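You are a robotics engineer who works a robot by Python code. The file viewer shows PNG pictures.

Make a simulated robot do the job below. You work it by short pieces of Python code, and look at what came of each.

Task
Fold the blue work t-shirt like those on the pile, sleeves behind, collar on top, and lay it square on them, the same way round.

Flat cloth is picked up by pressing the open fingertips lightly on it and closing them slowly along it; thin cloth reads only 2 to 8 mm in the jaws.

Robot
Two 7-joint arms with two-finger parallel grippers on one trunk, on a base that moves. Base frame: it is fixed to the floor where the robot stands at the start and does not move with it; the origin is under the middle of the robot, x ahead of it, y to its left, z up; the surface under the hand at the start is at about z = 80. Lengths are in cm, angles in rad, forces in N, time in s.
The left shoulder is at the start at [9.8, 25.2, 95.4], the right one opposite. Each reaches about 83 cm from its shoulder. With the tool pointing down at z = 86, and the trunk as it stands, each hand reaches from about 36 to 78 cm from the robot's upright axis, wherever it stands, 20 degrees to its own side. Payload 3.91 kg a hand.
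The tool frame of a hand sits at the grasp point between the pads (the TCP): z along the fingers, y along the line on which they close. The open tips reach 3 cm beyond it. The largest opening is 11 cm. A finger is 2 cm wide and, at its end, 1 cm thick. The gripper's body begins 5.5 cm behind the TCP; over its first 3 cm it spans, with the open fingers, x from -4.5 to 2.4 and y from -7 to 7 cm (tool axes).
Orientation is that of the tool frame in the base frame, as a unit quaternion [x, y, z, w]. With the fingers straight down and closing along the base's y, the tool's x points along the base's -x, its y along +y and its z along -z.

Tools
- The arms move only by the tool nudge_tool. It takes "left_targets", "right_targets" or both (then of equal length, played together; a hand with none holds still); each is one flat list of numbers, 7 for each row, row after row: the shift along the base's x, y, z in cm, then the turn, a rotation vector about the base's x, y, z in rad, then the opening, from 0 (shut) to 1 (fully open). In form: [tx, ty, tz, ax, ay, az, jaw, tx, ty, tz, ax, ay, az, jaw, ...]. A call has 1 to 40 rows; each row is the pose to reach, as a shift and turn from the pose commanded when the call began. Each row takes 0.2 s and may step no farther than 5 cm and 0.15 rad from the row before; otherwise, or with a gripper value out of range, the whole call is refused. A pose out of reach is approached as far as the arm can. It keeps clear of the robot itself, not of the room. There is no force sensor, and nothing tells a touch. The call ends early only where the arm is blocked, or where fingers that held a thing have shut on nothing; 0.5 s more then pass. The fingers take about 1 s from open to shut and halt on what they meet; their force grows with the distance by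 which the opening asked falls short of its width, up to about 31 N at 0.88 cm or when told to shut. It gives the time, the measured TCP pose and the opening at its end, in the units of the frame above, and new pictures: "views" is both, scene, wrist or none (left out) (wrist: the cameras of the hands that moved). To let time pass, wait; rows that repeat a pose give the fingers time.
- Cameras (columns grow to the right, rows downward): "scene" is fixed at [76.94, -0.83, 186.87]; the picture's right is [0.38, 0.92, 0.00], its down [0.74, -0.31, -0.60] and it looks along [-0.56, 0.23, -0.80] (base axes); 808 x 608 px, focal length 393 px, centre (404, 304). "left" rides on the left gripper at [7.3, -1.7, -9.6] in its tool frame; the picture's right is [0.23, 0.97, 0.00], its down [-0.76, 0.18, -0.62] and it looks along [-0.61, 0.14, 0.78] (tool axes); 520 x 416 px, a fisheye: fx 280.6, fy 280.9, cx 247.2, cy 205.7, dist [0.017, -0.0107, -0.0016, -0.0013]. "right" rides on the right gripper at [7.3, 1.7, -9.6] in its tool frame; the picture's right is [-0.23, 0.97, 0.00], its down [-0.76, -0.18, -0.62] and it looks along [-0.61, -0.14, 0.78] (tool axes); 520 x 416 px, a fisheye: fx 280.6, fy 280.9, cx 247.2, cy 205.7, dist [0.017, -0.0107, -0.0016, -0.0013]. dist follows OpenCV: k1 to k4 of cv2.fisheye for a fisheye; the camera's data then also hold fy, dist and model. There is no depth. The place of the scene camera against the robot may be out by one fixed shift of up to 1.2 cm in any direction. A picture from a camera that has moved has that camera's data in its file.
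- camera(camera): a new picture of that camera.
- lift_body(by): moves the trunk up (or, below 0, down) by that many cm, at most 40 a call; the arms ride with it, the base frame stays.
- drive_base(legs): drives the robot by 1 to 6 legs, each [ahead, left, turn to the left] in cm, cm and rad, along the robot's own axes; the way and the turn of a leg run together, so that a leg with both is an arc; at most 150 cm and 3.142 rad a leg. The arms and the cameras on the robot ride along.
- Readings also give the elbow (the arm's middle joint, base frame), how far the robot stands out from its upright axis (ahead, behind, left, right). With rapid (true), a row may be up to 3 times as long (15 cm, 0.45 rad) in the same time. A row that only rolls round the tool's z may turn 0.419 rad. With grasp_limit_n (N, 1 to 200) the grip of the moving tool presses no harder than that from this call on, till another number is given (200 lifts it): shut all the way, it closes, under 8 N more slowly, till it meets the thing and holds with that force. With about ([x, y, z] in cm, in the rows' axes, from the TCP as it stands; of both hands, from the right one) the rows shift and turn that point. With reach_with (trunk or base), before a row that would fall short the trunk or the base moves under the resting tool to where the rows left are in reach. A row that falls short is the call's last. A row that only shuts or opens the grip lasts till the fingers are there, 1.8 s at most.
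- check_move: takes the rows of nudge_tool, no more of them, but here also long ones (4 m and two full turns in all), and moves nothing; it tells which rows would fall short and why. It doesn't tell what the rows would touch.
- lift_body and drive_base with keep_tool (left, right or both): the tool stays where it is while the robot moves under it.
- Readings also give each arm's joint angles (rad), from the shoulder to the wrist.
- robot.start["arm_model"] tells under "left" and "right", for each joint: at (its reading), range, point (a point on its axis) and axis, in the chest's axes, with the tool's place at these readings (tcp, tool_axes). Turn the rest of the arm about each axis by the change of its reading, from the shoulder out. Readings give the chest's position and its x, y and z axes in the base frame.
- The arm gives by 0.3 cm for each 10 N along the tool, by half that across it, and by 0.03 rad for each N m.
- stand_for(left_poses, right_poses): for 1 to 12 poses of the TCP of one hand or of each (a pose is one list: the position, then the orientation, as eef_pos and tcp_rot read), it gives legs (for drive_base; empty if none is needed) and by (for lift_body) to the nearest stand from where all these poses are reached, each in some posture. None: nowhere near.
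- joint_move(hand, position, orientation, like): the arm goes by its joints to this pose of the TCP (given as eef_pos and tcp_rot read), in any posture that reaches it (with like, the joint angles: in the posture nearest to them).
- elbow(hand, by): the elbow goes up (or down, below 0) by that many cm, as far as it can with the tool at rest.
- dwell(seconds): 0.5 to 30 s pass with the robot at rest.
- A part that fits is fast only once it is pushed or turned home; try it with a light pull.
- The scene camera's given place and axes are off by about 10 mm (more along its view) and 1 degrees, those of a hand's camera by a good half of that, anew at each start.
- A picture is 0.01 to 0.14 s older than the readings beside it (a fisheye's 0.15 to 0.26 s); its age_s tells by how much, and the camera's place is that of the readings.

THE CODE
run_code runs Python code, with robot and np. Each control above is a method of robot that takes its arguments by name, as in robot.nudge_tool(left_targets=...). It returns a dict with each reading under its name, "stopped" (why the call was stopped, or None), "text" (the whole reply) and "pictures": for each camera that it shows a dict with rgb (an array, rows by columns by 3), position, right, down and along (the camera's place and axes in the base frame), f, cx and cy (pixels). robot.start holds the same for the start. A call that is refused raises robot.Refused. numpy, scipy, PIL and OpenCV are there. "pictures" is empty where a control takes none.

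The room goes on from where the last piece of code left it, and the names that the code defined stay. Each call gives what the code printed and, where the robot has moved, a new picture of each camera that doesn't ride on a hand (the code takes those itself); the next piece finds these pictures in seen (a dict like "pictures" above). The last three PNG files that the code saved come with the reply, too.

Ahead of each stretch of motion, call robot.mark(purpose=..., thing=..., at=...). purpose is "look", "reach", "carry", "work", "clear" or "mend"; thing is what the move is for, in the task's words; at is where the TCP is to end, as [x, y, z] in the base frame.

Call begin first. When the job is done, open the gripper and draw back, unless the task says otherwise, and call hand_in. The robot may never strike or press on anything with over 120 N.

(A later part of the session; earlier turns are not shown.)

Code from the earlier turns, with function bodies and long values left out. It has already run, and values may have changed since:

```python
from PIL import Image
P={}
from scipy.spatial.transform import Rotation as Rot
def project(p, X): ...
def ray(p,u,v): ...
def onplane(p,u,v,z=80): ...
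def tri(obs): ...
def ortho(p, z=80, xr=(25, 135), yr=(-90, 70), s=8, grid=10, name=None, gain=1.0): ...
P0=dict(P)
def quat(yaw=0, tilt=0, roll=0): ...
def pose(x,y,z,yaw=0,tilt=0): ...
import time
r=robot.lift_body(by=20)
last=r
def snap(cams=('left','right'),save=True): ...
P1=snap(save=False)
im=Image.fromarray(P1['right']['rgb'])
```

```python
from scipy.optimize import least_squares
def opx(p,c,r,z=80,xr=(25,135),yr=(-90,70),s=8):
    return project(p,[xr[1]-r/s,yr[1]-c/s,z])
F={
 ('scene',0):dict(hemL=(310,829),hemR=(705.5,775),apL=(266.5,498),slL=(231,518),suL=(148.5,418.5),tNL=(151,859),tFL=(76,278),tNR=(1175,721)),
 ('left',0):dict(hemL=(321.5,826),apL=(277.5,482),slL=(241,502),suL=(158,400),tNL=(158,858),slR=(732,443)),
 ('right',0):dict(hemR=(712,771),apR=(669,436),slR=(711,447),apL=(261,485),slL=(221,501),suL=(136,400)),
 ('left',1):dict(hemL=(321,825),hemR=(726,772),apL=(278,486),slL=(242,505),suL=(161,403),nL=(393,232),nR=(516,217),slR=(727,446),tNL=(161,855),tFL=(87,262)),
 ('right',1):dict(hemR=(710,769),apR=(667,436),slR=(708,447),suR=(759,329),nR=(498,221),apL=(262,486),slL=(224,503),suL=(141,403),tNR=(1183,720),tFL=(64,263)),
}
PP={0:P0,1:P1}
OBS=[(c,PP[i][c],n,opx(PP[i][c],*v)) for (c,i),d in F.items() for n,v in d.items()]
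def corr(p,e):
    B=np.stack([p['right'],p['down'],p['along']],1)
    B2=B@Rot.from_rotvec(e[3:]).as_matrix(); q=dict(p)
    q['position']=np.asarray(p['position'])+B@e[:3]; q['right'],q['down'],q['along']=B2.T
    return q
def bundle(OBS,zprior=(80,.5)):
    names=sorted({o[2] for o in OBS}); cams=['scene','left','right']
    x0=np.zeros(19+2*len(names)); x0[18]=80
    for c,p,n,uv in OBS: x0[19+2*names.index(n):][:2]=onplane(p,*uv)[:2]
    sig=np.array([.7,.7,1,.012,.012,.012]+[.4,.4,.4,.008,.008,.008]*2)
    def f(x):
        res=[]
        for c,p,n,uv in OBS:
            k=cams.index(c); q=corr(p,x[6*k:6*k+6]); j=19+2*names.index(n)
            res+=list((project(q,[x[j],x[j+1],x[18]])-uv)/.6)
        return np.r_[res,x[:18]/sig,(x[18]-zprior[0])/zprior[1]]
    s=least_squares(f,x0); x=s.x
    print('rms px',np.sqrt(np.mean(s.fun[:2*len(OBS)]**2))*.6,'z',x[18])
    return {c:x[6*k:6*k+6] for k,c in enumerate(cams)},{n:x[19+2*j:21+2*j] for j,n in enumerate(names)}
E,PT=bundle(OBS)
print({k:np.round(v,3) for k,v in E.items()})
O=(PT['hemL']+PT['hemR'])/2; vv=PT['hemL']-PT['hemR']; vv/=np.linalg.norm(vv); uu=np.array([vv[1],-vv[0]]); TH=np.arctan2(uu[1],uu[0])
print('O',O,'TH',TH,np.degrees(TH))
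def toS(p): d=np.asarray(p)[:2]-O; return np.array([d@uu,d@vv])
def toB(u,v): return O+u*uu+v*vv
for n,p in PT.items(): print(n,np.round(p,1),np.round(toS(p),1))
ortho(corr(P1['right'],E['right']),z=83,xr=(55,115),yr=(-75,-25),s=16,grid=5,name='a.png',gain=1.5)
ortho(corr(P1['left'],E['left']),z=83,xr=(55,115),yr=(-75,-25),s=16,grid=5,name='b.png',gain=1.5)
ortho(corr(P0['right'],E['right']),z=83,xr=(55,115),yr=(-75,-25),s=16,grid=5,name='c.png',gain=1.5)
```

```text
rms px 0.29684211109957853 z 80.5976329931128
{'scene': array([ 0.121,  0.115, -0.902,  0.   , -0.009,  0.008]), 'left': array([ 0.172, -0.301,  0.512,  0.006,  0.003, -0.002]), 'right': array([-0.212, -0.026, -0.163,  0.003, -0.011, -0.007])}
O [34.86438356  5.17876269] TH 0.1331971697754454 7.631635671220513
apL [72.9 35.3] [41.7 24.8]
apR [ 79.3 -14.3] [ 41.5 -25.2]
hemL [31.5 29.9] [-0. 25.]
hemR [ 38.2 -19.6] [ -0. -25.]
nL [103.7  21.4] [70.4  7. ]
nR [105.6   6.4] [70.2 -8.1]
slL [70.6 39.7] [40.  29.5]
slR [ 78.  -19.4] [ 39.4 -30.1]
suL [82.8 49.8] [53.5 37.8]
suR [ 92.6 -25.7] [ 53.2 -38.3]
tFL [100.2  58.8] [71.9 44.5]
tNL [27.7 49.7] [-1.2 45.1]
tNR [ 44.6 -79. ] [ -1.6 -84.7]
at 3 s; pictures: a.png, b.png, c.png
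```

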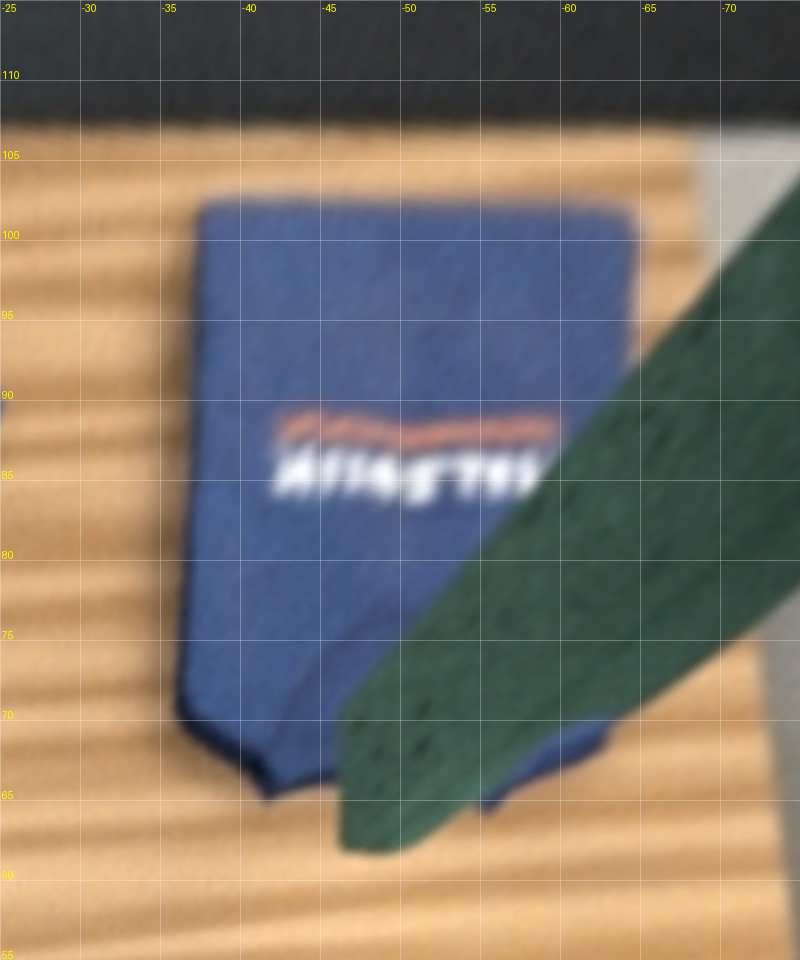

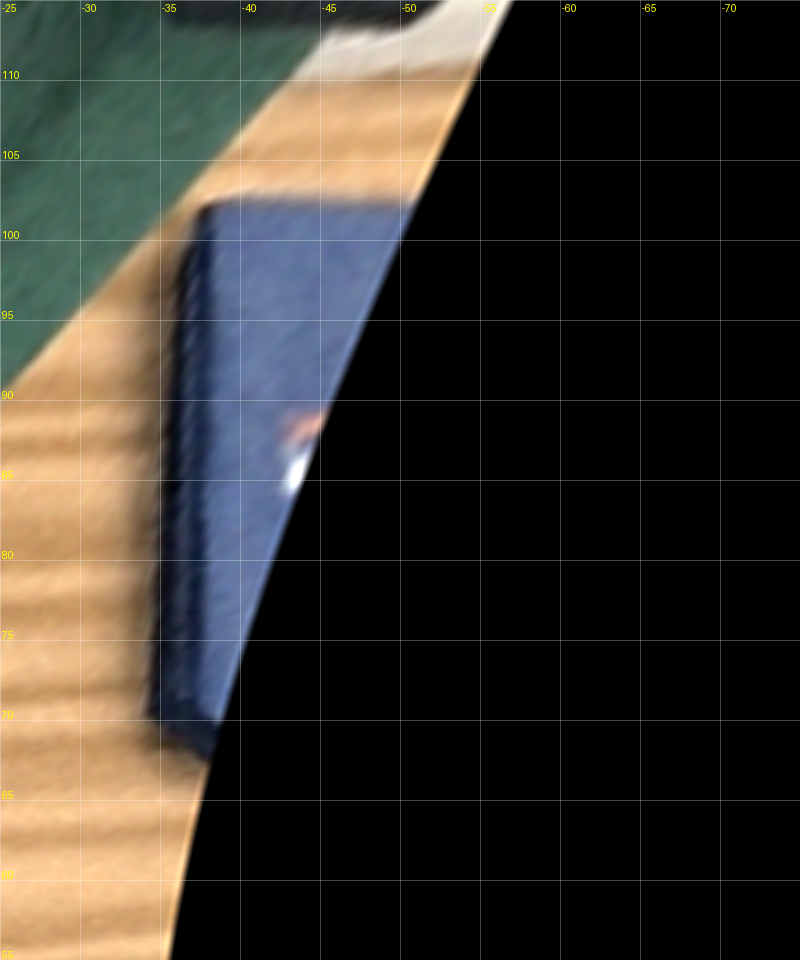

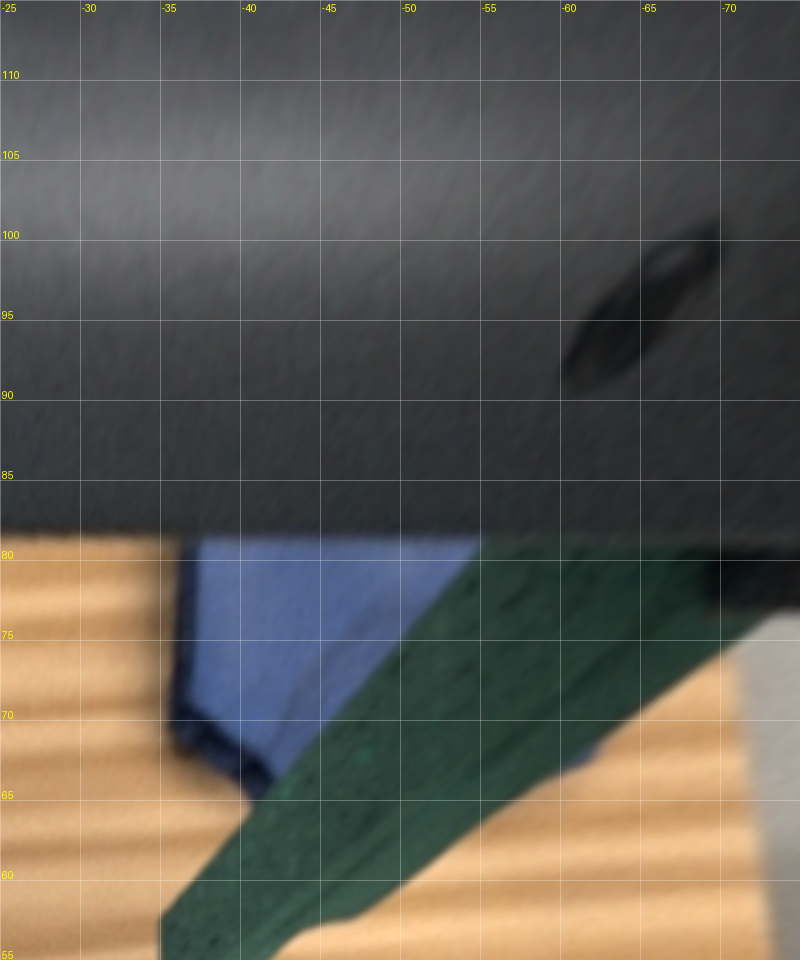

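```python
AM=robot.start['arm_model']
def chestT(r):
    T=np.eye(4); T[:3,:3]=np.array(r['chest axes']).T; T[:3,3]=r['chest position']; return T
def rod(a,t):
    K=np.array([[0,-a[2],a[1]],[a[2],0,-a[0]],[-a[1],a[0],0]]); return np.eye(3)+np.sin(t)*K+(1-np.cos(t))*K@K
MM={}
for h in ['left','right']:
    m=AM[h]; ax=np.array(m['axis']); ax/=np.linalg.norm(ax,axis=1)[:,None]
    MM[h]=dict(at=np.array(m['at']),pt=np.array(m['point']),ax=ax,tcp=np.array(m['tcp']),R=Rot.from_matrix(np.array(m['tool_axes']).T).as_matrix(),rng=np.array(m['range']))
def fk(h,q,C):
    m=MM[h]; R=C[:3,:3].copy(); t=C[:3,3].copy(); pts=[];axs=[]
    for i in range(7):
        pts.append(R@m['pt'][i]+t); axs.append(R@m['ax'][i])
        Ri=rod(m['ax'][i],q[i]-m['at'][i]); t=t+R@(m['pt'][i]-Ri@m['pt'][i]); R=R@Ri
    return R@m['tcp']+t,R@m['R'],np.array(pts),np.array(axs)
C1=chestT(last)
for h in MM: 
    p,R,pts,_=fk(h,last[h+'_joint angles'],C1); print(p,Rot.from_matrix(R).as_quat(),pts[3])
def rel(h,pos,q,st=None):
    st=st or last
    d=np.asarray(pos)-np.array(st[h+'_eef_pos']); rv=(Rot.from_quat(q)*Rot.from_quat(st[h+'_tcp_rot']).inv()).as_rotvec()
    return [float(a) for a in np.r_[d,rv]]
t0=time.time()
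for y in [25,10,0,-10,-20]:
  for x in [10,15,20,25,30]:
    for yaw,tilt in [(0,0),(-.8,0)]:
        r=robot.check_move(left_targets=rel('left',[35,y,95],quat(yaw,tilt))+[.5]+rel('left',[x,y,83.5],quat(yaw,tilt))+[.5])
        print(x,y,yaw,r['text'][:230])
print(time.time()-t0, r.keys())
```

```text
ow 2 (row 2: joint 1, 2 at its end (1 is at the shoulder); short by 13.3 cm and 0.0 rad; another posture of the arm reaches the last pose; with reach_with the robot looks for a place from which the row
30 10 0 left hand would fall short: row 2 (row 2: joint 1, 2 at its end (1 is at the shoulder); short by 10.5 cm and 0.0 rad; another posture of the arm reaches the last pose; with reach_with the robot looks for a place from which the row
30 10 -0.8 left hand would fall short: row 2 (row 2: joint 1, 2 at its end (1 is at the shoulder); short by 9.4 cm and 0.0 rad; another posture of the arm reaches the last pose; with reach_with the robot looks for a place from which the rows
10 0 0 left hand would fall short: row 1, 2 (row 1: joint 2 at its end (1 is at the shoulder); short by 17.0 cm and 0.0 rad; no clear posture reaches the last pose from here; it does with the base -10.0 cm ahead and 0.0 to the left; with
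10 0 -0.8 left hand would fall short: row 1, 2 (row 1: joint 2 at its end (1 is at the shoulder); short by 17.0 cm and 0.297 rad; no clear posture reaches the last pose from here; it does with the base -7.1 cm ahead and 7.1 to the left; wit
15 0 0 left hand would fall short: row 1, 2 (row 1: joint 2 at its end (1 is at the shoulder); short by 17.0 cm and 0.0 rad; no clear posture reaches the last pose from here; it does with the base -7.1 cm ahead and 7.1 to the left; it do
15 0 -0.8 left hand would fall short: row 1, 2 (row 1: joint 2 at its end (1 is at the shoulder); short by 17.0 cm and 0.297 rad; the last pose is in reach with the trunk moved by 5.0 cm; with reach_with the robot looks for a place from whi
20 0 0 left hand would fall short: row 1, 2 (row 1: joint 2 at its end (1 is at the shoulder); short by 17.0 cm and 0.0 rad; another posture of the arm reaches the last pose; with reach_with the robot looks for a place from which the row
20 0 -0.8 left hand would fall short: row 1, 2 (row 1: joint 2 at its end (1 is at the shoulder); short by 17.0 cm and 0.297 rad; another posture of the arm reaches the last pose; with reach_with the robot looks for a place from which the r
25 0 0 left hand would fall short: row 1, 2 (row 1: joint 2 at its end (1 is at the shoulder); short by 17.0 cm and 0.0 rad; another posture of the arm reaches the last pose; with reach_with the robot looks for a place from which the row
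25 0 -0.8 left hand would fall short: row 1, 2 (row 1: joint 2 at its end (1 is at the shoulder); short by 17.0 cm and 0.297 rad; another posture of the arm reaches the last pose; with reach_with the robot looks for a place from which the r
30 0 0 left hand would fall short: row 1, 2 (row 1: joint 2 at its end (1 is at the shoulder); short by 17.0 cm and 0.0 rad; another posture of the arm reaches the last pose; with reach_with the robot looks for a place from which the row
30 0 -0.8 left hand would fall short: row 1, 2 (row 1: joint 2 at its end (1 is at the shoulder); short by 17.0 cm and 0.297 rad; another posture of the arm reaches the last pose; with reach_with the robot looks for a place from which the r
10 -10 0 left hand would fall short: row 1, 2 (row 1: joint 2 at its end (1 is at the shoulder); short by 29.3 cm and 0.0 rad; no clear posture reaches the last pose from here; it does with the base -10.0 cm ahead and 0.0 to the left; with
10 -10 -0.8 left hand would fall short: row 1, 2 (row 1: joint 2 at its end (1 is at the shoulder); short by 29.2 cm and 0.436 rad; no clear posture reaches the last pose from here; it does with the base -10.0 cm ahead and 0.0 to the left; wi
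15 -10 0 left hand would fall short: row 1, 2 (row 1: joint 2 at its end (1 is at the shoulder); short by 29.3 cm and 0.0 rad; no clear posture reaches the last pose from here; it does with the base -10.0 cm ahead and 0.0 to the left; it d
15 -10 -0.8 left hand would fall short: row 1, 2 (row 1: joint 2 at its end (1 is at the shoulder); short by 29.2 cm and 0.436 rad; the last pose is in reach with the trunk moved by 5.0 cm; with reach_with the robot looks for a place from whi
20 -10 0 left hand would fall short: row 1, 2 (row 1: joint 2 at its end (1 is at the shoulder); short by 29.3 cm and 0.0 rad; another posture of the arm reaches the last pose; with reach_with the robot looks for a place from which the row
20 -10 -0.8 left hand would fall short: row 1, 2 (row 1: joint 2 at its end (1 is at the shoulder); short by 29.2 cm and 0.436 rad; another posture of the arm reaches the last pose; with reach_with the robot looks for a place from which the r
25 -10 0 left hand would fall short: row 1, 2 (row 1: joint 2 at its end (1 is at the shoulder); short by 29.3 cm and 0.0 rad; another posture of the arm reaches the last pose; with reach_with the robot looks for a place from which the row
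25 -10 -0.8 left hand would fall short: row 1, 2 (row 1: joint 2 at its end (1 is at the shoulder); short by 29.2 cm and 0.436 rad; another posture of the arm reaches the last pose; with reach_with the robot looks for a place from which the r
30 -10 0 left hand would fall short: row 1, 2 (row 1: joint 2 at its end (1 is at the shoulder); short by 29.3 cm and 0.0 rad; another posture of the arm reaches the last pose; with reach_with the robot looks for a place from which the row
30 -10 -0.8 left hand would fall short: row 1, 2 (row 1: joint 2 at its end (1 is at the shoulder); short by 29.2 cm and 0.436 rad; another posture of the arm reaches the last pose; with reach_with the robot looks for a place from which the r
10 -20 0 left hand would fall short: row 1, 2 (row 1: joint 2 at its end (1 is at the shoulder); short by 40.1 cm and 0.017 rad; no clear posture reaches the last pose from here; it does with the base -14.1 cm ahead and -14.1 to the left; 
10 -20 -0.8 left hand would fall short: row 1, 2 (row 1: joint 2 at its end (1 is at the shoulder); short by 40.1 cm and 0.524 rad; no clear posture reaches the last pose from here; it does with the base -7.1 cm ahead and -7.1 to the left; wi
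15 -20 0 left hand would fall short: row 1, 2 (row 1: joint 2 at its end (1 is at the shoulder); short by 40.1 cm and 0.017 rad; no clear posture reaches the last pose from here; it does with the base -7.1 cm ahead and -7.1 to the left; it
15 -20 -0.8 left hand would fall short: row 1, 2 (row 1: joint 2 at its end (1 is at the shoulder); short by 40.1 cm and 0.524 rad; no clear posture reaches the last pose from here; it does with the base -7.1 cm ahead and -7.1 to the left; it
20 -20 0 left hand would fall short: row 1, 2 (row 1: joint 2 at its end (1 is at the shoulder); short by 40.1 cm and 0.017 rad; no clear posture reaches the last pose from here; it does with the base -7.1 cm ahead and -7.1 to the left; it
20 -20 -0.8 left hand would fall short: row 1, 2 (row 1: joint 2 at its end (1 is at the shoulder); short by 40.1 cm and 0.524 rad; no clear posture reaches the last pose from here; it does with the base -7.1 cm ahead and -7.1 to the left; it
25 -20 0 left hand would fall short: row 1, 2 (row 1: joint 2 at its end (1 is at the shoulder); short by 40.1 cm and 0.017 rad; no clear posture reaches the last pose from here; it does with the base -7.1 cm ahead and -7.1 to the left; it
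25 -20 -0.8 left hand would fall short: row 1, 2 (row 1: joint 2 at its end (1 is at the shoulder); short by 40.1 cm and 0.524 rad; no clear posture reaches the last pose from here; it does with the base -7.1 cm ahead and -7.1 to the left; it
30 -20 0 left hand would fall short: row 1, 2 (row 1: joint 2 at its end (1 is at the shoulder); short by 40.1 cm and 0.017 rad; no clear posture reaches the last pose from here; it does with the base -7.1 cm ahead and -7.1 to the left; it
30 -20 -0.8 left hand would fall short: row 1, 2 (row 1: joint 2 at its end (1 is at the shoulder); short by 40.1 cm and 0.524 rad; no clear posture reaches the last pose from here; it does with the base -7.1 cm ahead and -7.1 to the left; it
14.770333528518677 dict_keys(['stopped', 'text', 'left hand would fall short', 'pictures'])
at 3 s; pictures: scene
```

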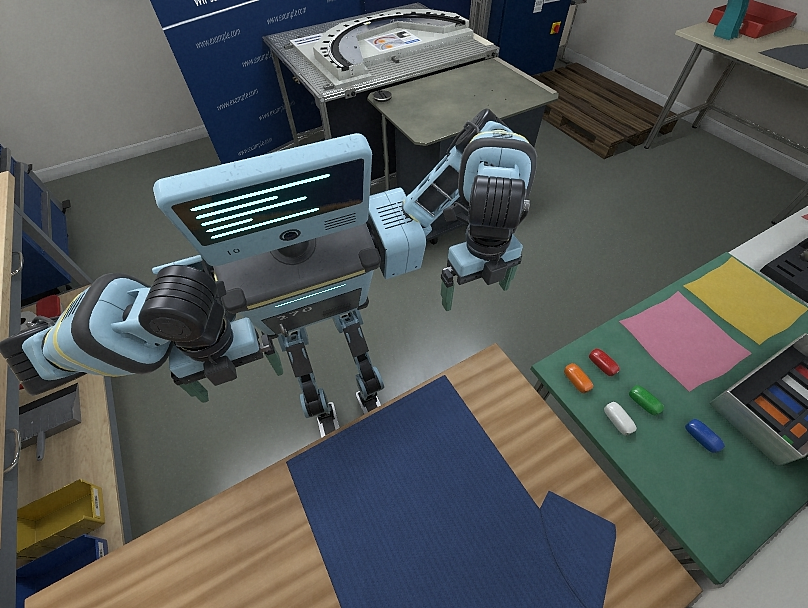

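```python
def chestL(L):
    x=np.interp(L,[0,20,30],[8.2,4.25,1.6]); z=np.interp(L,[0,20,30],[96.7,115.93,125.6]); a=np.interp(L,[0,20,30],[.667,.444,.333])
    T=np.eye(4); T[:3,:3]=rod([0,1,0],a); T[:3,3]=[x,0,z]; return T
def baseT(x,y,th):
    T=np.eye(4); T[:3,:3]=rod([0,0,1],th); T[:2,3]=[x,y]; return T
def Rtool(yaw,tilt,roll=0): return rod([0,0,1],yaw)@rod([1,0,0],roll)@rod([0,1,0],-tilt)@np.diag([-1.,1,-1])
def spheres(h,p,R,pts):
    sh,el,wr=pts[1],pts[3],pts[5]
    s=1 if h=='right' else -1
    S=[sh+(el-sh)*t for t in (.5,.75,1)]+[el+(wr-el)*t for t in (.25,.5,.75,1)]+[p+R@np.array(v) for v in ([0,0,-13],[-1,4,-7.5],[-1,-4,-7.5],[7.3,1.7*s,-10.5],[0,0,0])]
    return np.array(S),np.array([5,5,6,6.5,6.5,5,5.5,4.5,3.5,3.5,3,2.5])
def boxd(Pl,lo,hi):
    q=np.maximum(lo-Pl,Pl-hi); return np.linalg.norm(np.maximum(q,0),axis=1)+np.minimum(q.max(1),0)
def bodyclear(S,rad,C):
    Pl=(S-C[:3,3])@C[:3,:3]
    return np.minimum(boxd(Pl,np.array([-11,-17,-48]),np.array([11,17,9])),boxd(Pl,np.array([-4,-17,9]),np.array([5,17,36])))-rad
def rvec(R):
    v=np.array([R[2,1]-R[1,2],R[0,2]-R[2,0],R[1,0]-R[0,1]])/2; s=np.linalg.norm(v); a=np.arctan2(s,(np.trace(R)-1)/2)
    return v*(a/s if s>1e-9 else 1)
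def ik(h,pos,Rt,C,q0,it=60):
    q=np.array(q0,float); m=MM[h]
    for i in range(it):
        p,R,pts,ax=fk(h,q,C); e=np.r_[pos-p,20*rvec(Rt@R.T)]
        if np.linalg.norm(e)<.02: break
        J=np.r_[np.cross(ax,p-pts).T,20*ax.T]
        dq=J.T@np.linalg.solve(J@J.T+4*np.eye(6),e); dq*=min(1,.4/np.abs(dq).max())
        q=np.clip(q+dq,m['rng'][:,0],m['rng'][:,1])
    return q,np.linalg.norm(e)
rng=np.random.default_rng(0)
def iks(h,pos,Rt,C,n=30):
    out=[]
    for i in range(n):
        q,e=ik(h,np.array(pos,float),Rt,C,rng.uniform(*MM[h]['rng'].T))
        if e<.1:
            p,R,pts,_=fk(h,q,C); S,rad=spheres(h,p,R,pts)
            out.append((round(float(np.min(np.minimum(q-MM[h]['rng'][:,0],MM[h]['rng'][:,1]-q))),2),round(float(bodyclear(S,rad,C).min()),1),np.round(q,2),np.round(pts[3])))
    return sorted(out,key=lambda a:-a[0])
for h,pos,yaw,tilt in [('left',[25,-5,83.5],-.6,0),('left',[60,12,83.5],0,.5),('right',[60,-12,83.5],0,.5),('right',[25,-12,83.5],0,0)]:
    print(h,pos)
    for o in iks(h,pos,Rtool(yaw,tilt),C1,40)[:7]: print('  ',o)
```

```text
left [25, -5, 83.5]
   (0.2, 5.7, array([ 1.44,  0.05, -1.57,  2.07, -2.11,  1.81, -1.78]), array([34., 24., 97.]))
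   (0.18, 0.0, array([ 2.28, -0.22, -2.15,  2.07, -1.64,  0.89, -1.51]), array([ 37.,  16., 122.]))
   (0.17, -0.2, array([ 2.3 , -0.23, -2.16,  2.07,  1.52, -0.87,  1.64]), array([ 37.,  15., 122.]))
   (0.09, 5.4, array([ 1.31,  0.05, -1.48,  2.07, -2.2 ,  1.92, -1.86]), array([32., 24., 94.]))
   (0.01, 4.9, array([ 1.22,  0.04, -1.42,  2.07,  0.87, -2.  ,  1.21]), array([30., 23., 91.]))
   (0.0, 4.9, array([ 1.21,  0.03, -1.41,  2.07, -2.28,  2.01, -1.94]), array([29., 23., 91.]))
   (0.0, -2.2, array([ 2.54, -0.4 , -2.28,  2.07,  1.69, -0.56,  1.62]), array([ 33.,  10., 128.]))
left [60, 12, 83.5]
   (0.83, 10.8, array([ 1.81,  0.48, -1.74,  1.59,  0.88, -1.15,  1.32]), array([ 36.,  38., 108.]))
   (0.81, 10.9, array([ 1.75,  0.49, -1.65,  1.59,  0.84, -1.2 ,  1.28]), array([ 36.,  38., 107.]))
   (0.78, 10.9, array([ 1.71,  0.49, -1.59,  1.59,  0.81, -1.23,  1.25]), array([ 35.,  38., 106.]))
   (0.7, 10.4, array([ 1.91,  0.46, -1.87,  1.59,  0.93, -1.08,  1.39]), array([ 37.,  37., 111.]))
   (0.56, 9.9, array([ 2.  ,  0.43, -2.  ,  1.59, -2.15,  1.  , -1.69]), array([ 37.,  37., 113.]))
   (0.48, 9.1, array([ 1.23,  0.33, -0.89,  1.59,  0.43, -1.52,  0.84]), array([30., 34., 94.]))
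   (0.4, 9.1, array([ 2.11,  0.37, -2.16,  1.59,  1.05, -0.9 ,  1.53]), array([ 38.,  35., 116.]))
right [60, -12, 83.5]
   (0.65, 10.3, array([ 1.94,  0.45, -1.92,  1.59,  0.96, -1.05,  1.41]), array([ 37., -37., 112.]))
   (0.58, 10.8, array([ 1.78,  0.48, -1.69,  1.59, -2.28,  1.18, -1.84]), array([ 36., -38., 108.]))
   (0.55, 10.1, array([ 1.35,  0.41, -1.07,  1.59,  0.55, -1.46,  0.96]), array([ 32., -36.,  97.]))
   (0.49, 11.0, array([ 1.64,  0.49, -1.5 ,  1.59, -2.37,  1.27, -1.94]), array([ 35., -38., 104.]))
   (0.47, 8.8, array([ 1.2 ,  0.31, -0.84,  1.59,  0.39, -1.54,  0.8 ]), array([ 30., -33.,  93.]))
   (0.45, 8.4, array([ 1.16,  0.28, -0.79,  1.59,  0.35, -1.56,  0.76]), array([ 29., -32.,  92.]))
   (0.44, 8.0, array([ 1.14,  0.25, -0.74,  1.59,  0.31, -1.57,  0.72]), array([ 29., -31.,  91.]))
right [25, -12, 83.5]
   (0.02, 7.6, array([ 1.29,  0.62, -1.44,  2.49, -2.18,  1.83, -1.39]), array([ 28., -42.,  96.]))
   (0.02, 7.6, array([ 1.63,  0.61, -1.76,  2.49, -2.09,  1.58, -1.24]), array([ 33., -42., 104.]))
   (0.02, 7.6, array([ 1.47,  0.63, -1.61,  2.49, -2.13,  1.7 , -1.31]), array([ 31., -42., 100.]))
   (0.02, 7.6, array([ 2.15,  0.4 , -2.25,  2.49, -2.02,  1.11, -0.98]), array([ 38., -36., 117.]))
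   (0.02, 7.6, array([ 1.94,  0.52, -2.05,  2.49,  1.11, -1.32,  2.05]), array([ 36., -39., 111.]))
   (0.0, 7.6, array([ 1.04,  0.57, -1.21,  2.49, -2.28,  2.01, -1.54]), array([ 24., -41.,  91.]))
   (0.0, 7.6, array([ 1.04,  0.57, -1.21,  2.49, -2.28,  2.01, -1.54]), array([ 24., -41.,  91.]))
at 3 s; pictures: none, as the robot has not moved
```

```python
ZT=80.3
def evalstand(st,paths,q0s,verbose=False):
    # st=(u,v,heading,L) in the shirt frame; paths: hand -> list of (tip, R)
    C=baseT(*st[:3])@chestL(st[3]); res={}
    for h,path in paths.items():
        res[h]=[]; q=q0s[h]
        for tip,R in path:
            pos=np.array(tip)-3*R[:,2]
            q,e=ik(h,pos,R,C,q0s[h],40); p,RR,pts,_=fk(h,q,C); S,rad=spheres(h,p,RR,pts)
            res[h].append((q,e,S,rad,bodyclear(S,rad,C).min(),np.min(np.minimum(q-MM[h]['rng'][:,0],MM[h]['rng'][:,1]-q)),np.linalg.norm(pts[5]-pts[1])))
    aa=min((np.linalg.norm(a[2][:,None]-b[2][None],axis=2)-a[3][:,None]-b[3][None]).min() for a,b in zip(res['left'],res['right']))
    al=res['left']+res['right']
    out=dict(err=max(a[1] for a in al),body=min(a[4] for a in al),lim=min(a[5] for a in al),ext=max(a[6] for a in al),arms=aa)
    if verbose:
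        for h in res:
            for a in res[h]: print(h,np.round(a[0],2),np.round([a[1],a[4],a[5],a[6]],2))
    return out
Q0={'left':[1.7,.4,-1.7,1.6,.9,-1.2,1.3],'right':[1.7,.4,-1.7,1.6,-2.3,1.2,-1.8]}
def sidepaths(s,far,uf=52,un=4,tl=.5,yw=.6,nyaw=0,ntilt=0):
    # s=-1 right flap, +1 left flap
    near='left' if far=='right' else 'right'
    fp=[([uf,s*(13.5+19*np.cos(a)),ZT+14*np.sin(a)],Rtool(s*yw*np.cos(a),tl)) for a in (0,np.pi/2,np.pi)]
    npth=[([un,s*(13.5+8*np.cos(a)),ZT+6*np.sin(a)],Rtool(nyaw,ntilt)) for a in (0,np.pi/2,np.pi)]
    return {far:fp,near:npth}
t0=time.time(); R_=[]
for th in [0,.25,.5,.75,1.0,1.25]:
    umax=-(1.3+2.5+17*np.sin(th)+0)
    best=[]
    for du in [0,3,6,9,12]:
        for v in np.arange(-40,6,4):
            o=evalstand((umax-du,v,th,20),sidepaths(-1,'right'),Q0)
            sc=min(o['body']/5,o['lim']/.25,(64-o['ext'])/3,o['arms']/5)-o['err']
            best.append((round(sc,2),round(umax-du,1),v,{k:round(float(x),2) for k,x in o.items()}))
    best.sort(key=lambda a:-a[0]); print(th,*best[:3],sep='\n  ')
print(time.time()-t0)
```

```text
0
  (np.float64(0.06), np.float64(-15.8), np.int64(-4), {'err': 0.02, 'body': 0.38, 'lim': 0.05, 'ext': 62.27, 'arms': 7.08})
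  (np.float64(-0.22), np.float64(-15.8), np.int64(-8), {'err': 0.15, 'body': 0.38, 'lim': 0.0, 'ext': 64.2, 'arms': 7.93})
  (np.float64(-0.47), np.float64(-12.8), np.int64(-8), {'err': 0.01, 'body': -2.33, 'lim': 0.09, 'ext': 61.77, 'arms': 10.73})
0.25
  (np.float64(0.13), np.float64(-17.0), np.int64(-16), {'err': 0.01, 'body': 1.26, 'lim': 0.13, 'ext': 63.56, 'arms': 14.55})
  (np.float64(0.11), np.float64(-20.0), np.int64(-12), {'err': 0.02, 'body': 1.87, 'lim': 0.12, 'ext': 63.61, 'arms': 11.44})
  (np.float64(0.06), np.float64(-17.0), np.int64(-12), {'err': 0.01, 'body': 0.37, 'lim': 0.1, 'ext': 61.22, 'arms': 12.81})
0.5
  (np.float64(0.41), np.float64(-21.0), np.int64(-20), {'err': 0.01, 'body': 2.42, 'lim': 0.17, 'ext': 62.73, 'arms': 16.15})
  (np.float64(0.36), np.float64(-18.0), np.int64(-20), {'err': 0.02, 'body': 1.89, 'lim': 0.17, 'ext': 60.53, 'arms': 17.69})
  (np.float64(0.27), np.float64(-18.0), np.int64(-24), {'err': 0.02, 'body': 3.62, 'lim': 0.23, 'ext': 63.14, 'arms': 18.02})
0.75
  (np.float64(0.94), np.float64(-15.4), np.int64(-32), {'err': 0.01, 'body': 4.77, 'lim': 0.26, 'ext': 60.95, 'arms': 23.62})
  (np.float64(0.62), np.float64(-18.4), np.int64(-28), {'err': 0.01, 'body': 3.13, 'lim': 0.23, 'ext': 59.97, 'arms': 21.6})
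  (np.float64(0.54), np.float64(-21.4), np.int64(-28), {'err': 0.02, 'body': 2.77, 'lim': 0.2, 'ext': 62.02, 'arms': 19.94})
1.0
  (np.float64(0.65), np.float64(-18.1), np.int64(-36), {'err': 0.02, 'body': 3.33, 'lim': 0.25, 'ext': 59.52, 'arms': 24.43})
  (np.float64(0.52), np.float64(-21.1), np.int64(-36), {'err': 0.02, 'body': 2.69, 'lim': 0.2, 'ext': 61.43, 'arms': 22.16})
  (np.float64(0.48), np.float64(-18.1), np.int64(-40), {'err': 0.01, 'body': 4.36, 'lim': 0.34, 'ext': 62.54, 'arms': 22.36})
1.25
  (np.float64(0.27), np.float64(-19.9), np.int64(-40), {'err': 0.02, 'body': 1.42, 'lim': 0.08, 'ext': 58.14, 'arms': 23.43})
  (np.float64(0.03), np.float64(-19.9), np.int64(-36), {'err': 0.01, 'body': 0.79, 'lim': 0.01, 'ext': 55.34, 'arms': 21.47})
  (np.float64(0.02), np.float64(-22.9), np.int64(-40), {'err': 0.02, 'body': 0.72, 'lim': 0.01, 'ext': 60.12, 'arms': 21.7})
6.666658639907837
at 3 s; pictures: none, as the robot has not moved
```

```python
def sidepaths2(s,tl=.5,tle=.5,yw=.54,ywe=.54,nroll=.55):
    fp=[];npth=[]
    for a in np.linspace(0,np.pi,5):
        f=a/np.pi
        fp.append(([53,s*(13.5+17.5*np.cos(a)),ZT+13*np.sin(a)+2*f],Rtool(s*(yw*(1-f)-ywe*f),tl+(tle-tl)*f)))
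        npth.append(([3,s*(13.5+5.5*np.cos(a)),ZT+5*np.sin(a)+2*f],Rtool(0,0,s*nroll*f)))
    return {'right':fp,'left':npth}
print(Rtool(0,0,-.55)[:,2])
for s in (-1,1):
    best=[]
    for th in [.65,.75,.85,.95]:
        umax=-(1.3+3.5+17*np.sin(th))
        for du in [0,2,4]:
            for v in np.arange(-26,-10,2)+s*13.5:
                o=evalstand((umax-du,v,th,20),sidepaths2(s),Q0)
                sc=min(o['body']/5,o['lim']/.25,(64-o['ext'])/3,o['arms']/5)-o['err']
                best.append((round(float(sc),2),round(float(umax-du),1),float(v),th,{k:round(float(x),2) for k,x in o.items()}))
    best.sort(key=lambda a:-a[0]); print(s,*best[:5],sep='\n  ')
    evalstand((best[0][1],best[0][2],best[0][3],20),sidepaths2(s),Q0,True)
```

```text
[ 0.         -0.52268723 -0.85252452]
-1
  (1.04, -16.4, -31.5, 0.75, {'err': 0.01, 'body': 5.52, 'lim': 0.26, 'ext': 60.42, 'arms': 26.66})
  (1.0, -17.6, -33.5, 0.85, {'err': 0.02, 'body': 5.07, 'lim': 0.39, 'ext': 60.17, 'arms': 26.69})
  (0.94, -16.4, -29.5, 0.75, {'err': 0.01, 'body': 4.77, 'lim': 0.26, 'ext': 58.98, 'arms': 25.68})
  (0.91, -18.4, -29.5, 0.75, {'err': 0.01, 'body': 4.57, 'lim': 0.33, 'ext': 60.3, 'arms': 24.54})
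  (0.88, -17.6, -31.5, 0.85, {'err': 0.01, 'body': 4.44, 'lim': 0.34, 'ext': 58.72, 'arms': 25.72})
right [ 1.67  1.07 -1.57  1.72 -2.25  1.51 -1.09] [ 0.   17.08  0.5  46.37]
right [ 1.86  1.06 -1.54  1.81 -2.16  1.59 -1.36] [ 0.   17.01  0.42 44.35]
right [ 1.96  0.79 -1.53  1.58 -2.11  1.56 -1.6 ] [ 0.   14.16  0.45 49.33]
right [ 1.92  0.48 -1.56  1.18 -2.11  1.34 -1.88] [ 0.   10.53  0.67 56.5 ]
right [ 1.8   0.32 -1.61  0.88 -2.07  1.03 -2.21] [1.000e-02 8.860e+00 7.200e-01 6.043e+01]
left [ 1.65  0.03 -1.77  2.14  1.16 -1.6   1.39] [1.000e-02 5.520e+00 3.700e-01 3.601e+01]
left [ 1.73  0.16 -1.67  2.22  1.29 -1.49  1.31] [1.000e-02 6.670e+00 2.900e-01 3.379e+01]
left [ 1.77  0.37 -1.62  2.25  1.43 -1.36  1.12] [ 0.    9.43  0.26 33.05]
left [ 1.75  0.55 -1.63  2.2   1.54 -1.22  0.86] [ 0.   11.65  0.32 34.5 ]
left [ 1.68  0.63 -1.66  2.1   1.63 -1.11  0.62] [ 0.   12.65  0.42 37.2 ]
1
  (0.18, -18.6, -12.5, 0.95, {'err': 0.02, 'body': 1.85, 'lim': 0.05, 'ext': 63.33, 'arms': 20.21})
  (0.17, -20.6, -10.5, 0.95, {'err': 0.02, 'body': 1.05, 'lim': 0.05, 'ext': 63.1, 'arms': 18.11})
  (0.1, -18.6, -10.5, 0.95, {'err': 0.01, 'body': 1.36, 'lim': 0.03, 'ext': 61.84, 'arms': 19.45})
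  (0.03, -18.6, -8.5, 0.95, {'err': 0.02, 'body': 0.89, 'lim': 0.01, 'ext': 60.36, 'arms': 18.68})
  (0.01, -21.6, -6.5, 0.85, {'err': 0.02, 'body': 0.75, 'lim': 0.01, 'ext': 63.27, 'arms': 15.99})
right [ 1.77  0.31 -1.57  0.53 -1.99  0.95 -2.35] [1.000e-02 8.790e+00 5.000e-01 6.331e+01]
right [ 1.91  0.55 -1.56  1.   -2.09  1.29 -1.92] [2.000e-02 1.144e+01 7.100e-01 5.901e+01]
right [ 1.96  0.89 -1.53  1.47 -2.11  1.55 -1.6 ] [1.000e-02 1.521e+01 4.600e-01 5.147e+01]
right [ 1.87  1.16 -1.52  1.74 -2.13  1.61 -1.34] [ 0.   17.89  0.4  45.91]
right [ 1.69  1.18 -1.55  1.68 -2.18  1.54 -1.06] [ 0.   18.03  0.47 47.18]
left [ 1.83  0.26 -1.77  1.89  1.32 -1.4   0.72] [2.000e-02 8.120e+00 6.100e-01 4.232e+01]
left [ 1.89  0.18 -1.74  1.98  1.3  -1.55  0.88] [ 0.    6.9   0.46 40.25]
left [ 1.9   0.02 -1.73  2.01  1.27 -1.72  1.06] [ 0.    4.85  0.29 39.31]
left [ 1.84 -0.15 -1.77  1.98  1.2  -1.87  1.19] [ 0.    2.9   0.14 40.23]
left [ 1.76 -0.27 -1.88  1.89  1.09 -1.96  1.25] [1.000e-02 1.850e+00 5.000e-02 4.236e+01]
at 3 s; pictures: none, as the robot has not moved
```

```python
def legto(x,y,th,st):
    x0,y0,t0=st['robot x, y, heading']; d=rod([0,0,1],-t0)[:2,:2]@np.array([x-x0,y-y0]); dt=(th-t0+np.pi)%(2*np.pi)-np.pi
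    if abs(dt)<1e-4: return [float(d[0]),float(d[1]),0.]
    V=np.array([[np.sin(dt),-(1-np.cos(dt))],[1-np.cos(dt),np.sin(dt)]])/dt
    a=np.linalg.solve(V,d); return [float(a[0]),float(a[1]),float(dt)]
bx,by=toB(-17.3,-32); leg=legto(bx,by,TH+.8,last); print(bx,by,TH+.8,leg)
robot.mark(purpose="reach",thing="blue work t-shirt",at=[58,-6,131])
last=robot.drive_base(legs=[leg]); print(last['text'])
P2=snap(save=False); P2['scene']=last['pictures']['scene']
ortho(corr(P2['left'],E['left']),z=80.4,name='o_left.png'); ortho(corr(P2['right'],E['right']),z=80.4,name='o_right.png')
```

```text
21.967337984607727 -28.835296389288935 0.9331971697754454 [6.834478668689221, -37.03563014904362, 0.9331971697754451]
t: 6.9
left_eef_pos: [22.83, 20.02, 132.05]
left_tcp_rot: [-0.452, 0.892, 0.001, 0.002]
left_gripper_width: 11.02
left_joint angles: [0.23, 2.52, 0.717, 1.573, 2.519, -1.782, 0.579]
left_elbow: [-4.19, 7.9, 142.2]
right_eef_pos: [57.93, -5.32, 130.97]
right_tcp_rot: [-0.453, 0.891, 0.004, 0.003]
right_gripper_width: 11.02
right_joint angles: [2.726, 0.534, -1.447, 1.555, -0.913, 2.009, -1.93]
right_elbow: [70.8, -29.4, 135.1]
trunk travel left (down, up): [-41.3, 10.1]
robot x, y, heading: [21.71, -28.67, 0.933]
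stands out: [45.0, 28.0, 51.0, 46.0]
chest position: [24.44, -25.52, 115.95]
chest axes: [[0.5351, 0.7273, -0.4297], [-0.8057, 0.5923, -0.0007], [0.2541, 0.3466, 0.903]]
at 7 s; pictures: scene, o_left.png, o_right.png
```

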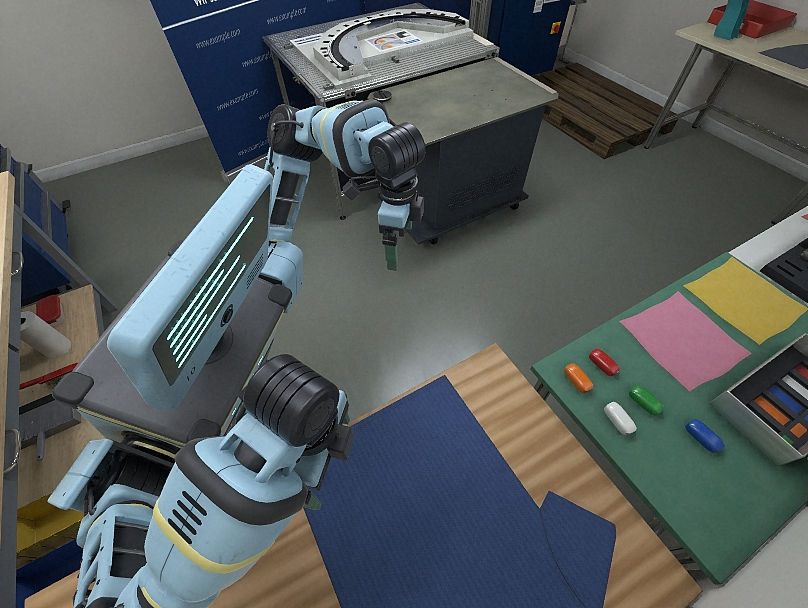

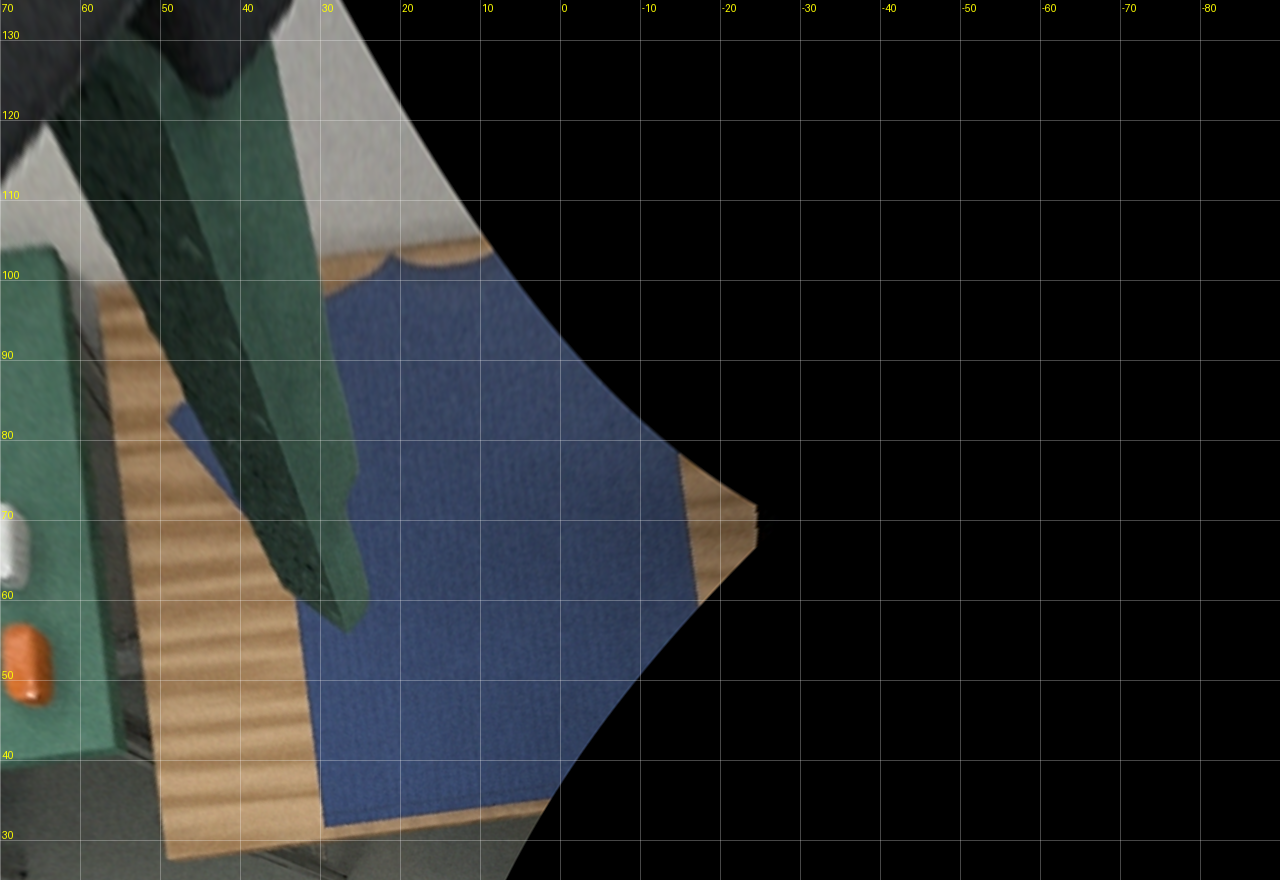

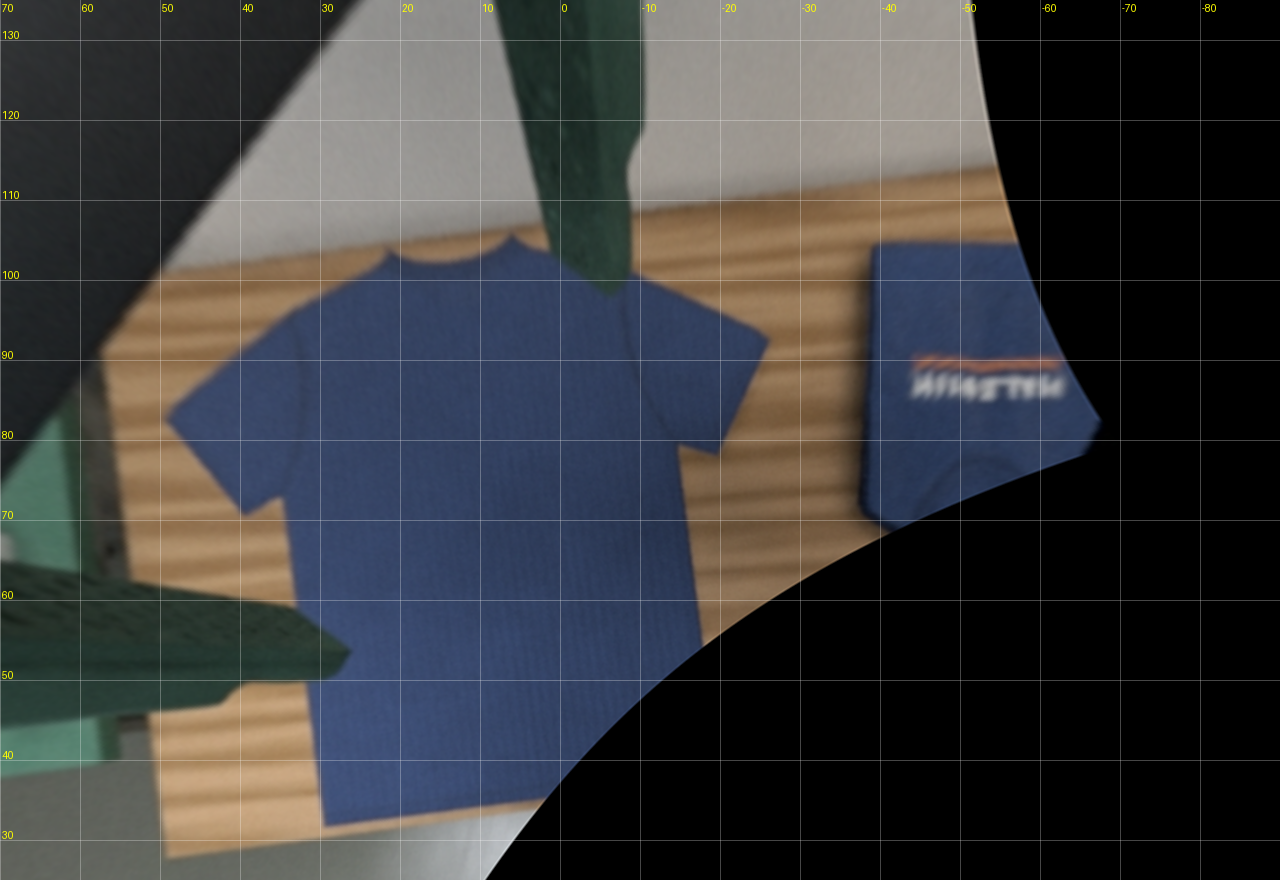

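```python
F2={'left':dict(hemL=(324,828),tNL=(166,859),nL=(392,253),suL=(167,420),tFL=(96,285)),
'right':dict(hemL=(324,826),tNL=(165,858),suL=(166,418),slL=(245,516),apL=(283,497),nL=(389,249),nR=(512.5,233),suR=(770,340),slR=(718,456),apR=(678,444))}
OBS2=OBS+[(c,P2[c],n,opx(corr(P2[c],E[c]),*v,z=80.4)) for c,d in F2.items() for n,v in d.items()]
E,PT=bundle(OBS2,(80,2))
O=(PT['hemL']+PT['hemR'])/2; vv=PT['hemL']-PT['hemR']; vv/=np.linalg.norm(vv); uu=np.array([vv[1],-vv[0]]); TH=np.arctan2(uu[1],uu[0])
print({k:np.round(v,3) for k,v in E.items()},O,TH)
for n,p in PT.items(): print(n,np.round(p,1),np.round(toS(p),1))
from scipy.spatial.transform import Slerp
def SP(u,v,z,yaw=0,tilt=0,roll=0):
    # fingertip centre in the shirt frame -> TCP pose in the base frame
    R=rod([0,0,1],TH)@Rtool(yaw,tilt,roll); tip=np.r_[toB(u,v),z]
    return tip-3*R[:,2],R
CMD={h:(np.array(last[h+'_eef_pos']),Rot.from_quat(last[h+'_tcp_rot']).as_matrix(),1.) for h in ['left','right']}
def rows(h,seq):
    p0,R0,_=CMD[h]; out=[]
    for p,R,j in seq: out+=[float(a) for a in np.r_[p-p0,Rot.from_matrix(R@R0.T).as_rotvec(),np.clip(j,0,1)]]
    return out
def interp(a,b,n,ease=True):
    s=Slerp([0,1],Rot.from_matrix([a[1],b[1]])); out=[]
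    for i in range(1,n+1):
        t=i/n
        if ease: t=.5*t+.5*(1-np.cos(np.pi*t))/2
        out.append((a[0]+(b[0]-a[0])*t,s(min(t,1)).as_matrix(),a[2]+(b[2]-a[2])*t))
    return out
def check(**k): 
    r=robot.check_move(**{h+'_targets':rows(h,s) for h,s in k.items()}); print(r['text'])
preR=SP(52,-33,88.5,-.54,.5)+(.45,)
seq=interp(CMD['right'],preR,16); check(right=seq)
check(right=seq+[SP(52,-33,80,-.54,.5)+(.45,),SP(53,-13.5,94,0,.5)+(0,),SP(53,4,82,.54,.5)+(0,)])
C=chestT(last)
preL=SP(3,-21.2,89,0,0)
print(ik('left',preL[0],preL[1],C,Q0['left']))
print(ik('right',preR[0],preR[1],C,[1.7,1,-1.6,1.7,.9,-1.5,2]))
```

```text
rms px 0.33117031526538204 z 80.95705232746938
{'scene': array([ 0.324,  0.175, -0.982, -0.002, -0.012,  0.01 ]), 'left': array([-0.071, -0.053,  0.675,  0.004, -0.   , -0.003]), 'right': array([-0.239,  0.474, -0.161,  0.003, -0.012, -0.007])} [35.32203935  4.90560758] 0.13084967288923124
apL [73.2 34.9] [41.5 24.8]
apR [ 79.7 -14.6] [ 41.5 -25.1]
hemL [32.1 29.6] [ 0.  24.9]
hemR [ 38.6 -19.8] [  0.  -24.9]
nL [104.   21.2] [70.2  7.2]
nR [106.    6.1] [70.2 -8.1]
slL [70.9 39.3] [39.8 29.5]
slR [ 78.3 -19.7] [ 39.4 -30. ]
suL [83.1 49.3] [53.1 37.7]
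suR [ 92.8 -26. ] [ 53.  -38.2]
tFL [100.3  58.2] [71.4 44.4]
tNL [28.3 49.2] [-1.2 44.8]
tNR [ 44.9 -79.2] [ -1.5 -84.6]
every row is in reach
every row is in reach
(array([ 1.79364241, -0.10880532, -1.58679525,  2.11649962,  1.38653584,
       -1.69184489,  1.40984084]), np.float64(0.0002153915478919399))
(array([ 1.80271536,  1.26642305, -1.53862051,  1.87982917,  0.99930127,
       -1.62881291,  1.98642545]), np.float64(0.0008131783152791032))
at 7 s; pictures: scene
```

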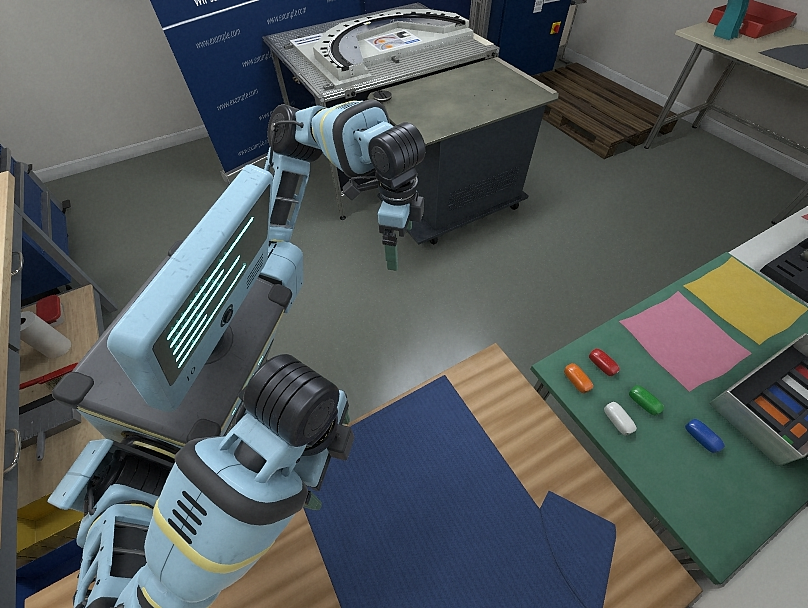

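```python
def go(views=None,**k):
    global last
    args={h+'_targets':rows(h,s) for h,s in k.items()}
    if views: args['views']=views
    r=robot.nudge_tool(**args); last=r
    for h,s in k.items(): CMD[h]=s[-1]
    if r['stopped']: print('STOPPED',r['stopped']); print(r['text'])
    for h,s in k.items():
        R=Rot.from_quat(r[h+'_tcp_rot']).as_matrix(); p=np.array(r[h+'_eef_pos']); tip=p+3*R[:,2]
        print(h,'tip uvz',np.round(np.r_[toS(tip),tip[2]],2),'err',np.round(p-s[-1][0],2),'rot err',np.round(rvec(R@s[-1][1].T),3),'w',r[h+'_gripper_width'],'q',r[h+'_joint angles'],'elb',r[h+'_elbow'])
    print('t',r['t'],'chest',r['chest position'])
    return r
def mark(purpose,thing,p): robot.mark(purpose=purpose,thing=thing,at=[round(float(a),1) for a in p])
mark('reach','right sleeve of the blue work t-shirt',preR[0])
go(right=interp(CMD['right'],preR,16))
preL=SP(3.5,-20.5,90,0,0)
mark('reach','hem of the blue work t-shirt',preL[0])
r=robot.joint_move(hand='left',position=[float(a) for a in preL[0]],orientation=[float(a) for a in Rot.from_matrix(preL[1]).as_quat()],like=[1.79,-.05,-1.6,2.1,1.38,-1.65,1.4])
print(r['text']); last=r; CMD['left']=preL+(1.,)
P3=snap()
```

```text
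right tip uvz [ 52.06 -33.2   88.49] err [ 0.09 -0.19 -0.  ] rot err [0.    0.003 0.004] w 4.9 q [2.194, 1.248, -2.007, 1.881, -2.054, 1.513, -1.098] elb [78.4, -46.59, 116.08]
t 10.7 chest [24.51, -25.58, 115.88]
Traceback (most recent call last):
  File "code13", line 19, in <module>
    r=robot.joint_move(hand='left',position=[float(a) for a in preL[0]],orientation=[float(a) for a in Rot.from_matrix(preL[1]).as_quat()],like=[1.79,-.05,-1.6,2.1,1.38,-1.65,1.4])
Refused: it found no way there; nothing moved
at 11 s; pictures: scene
```

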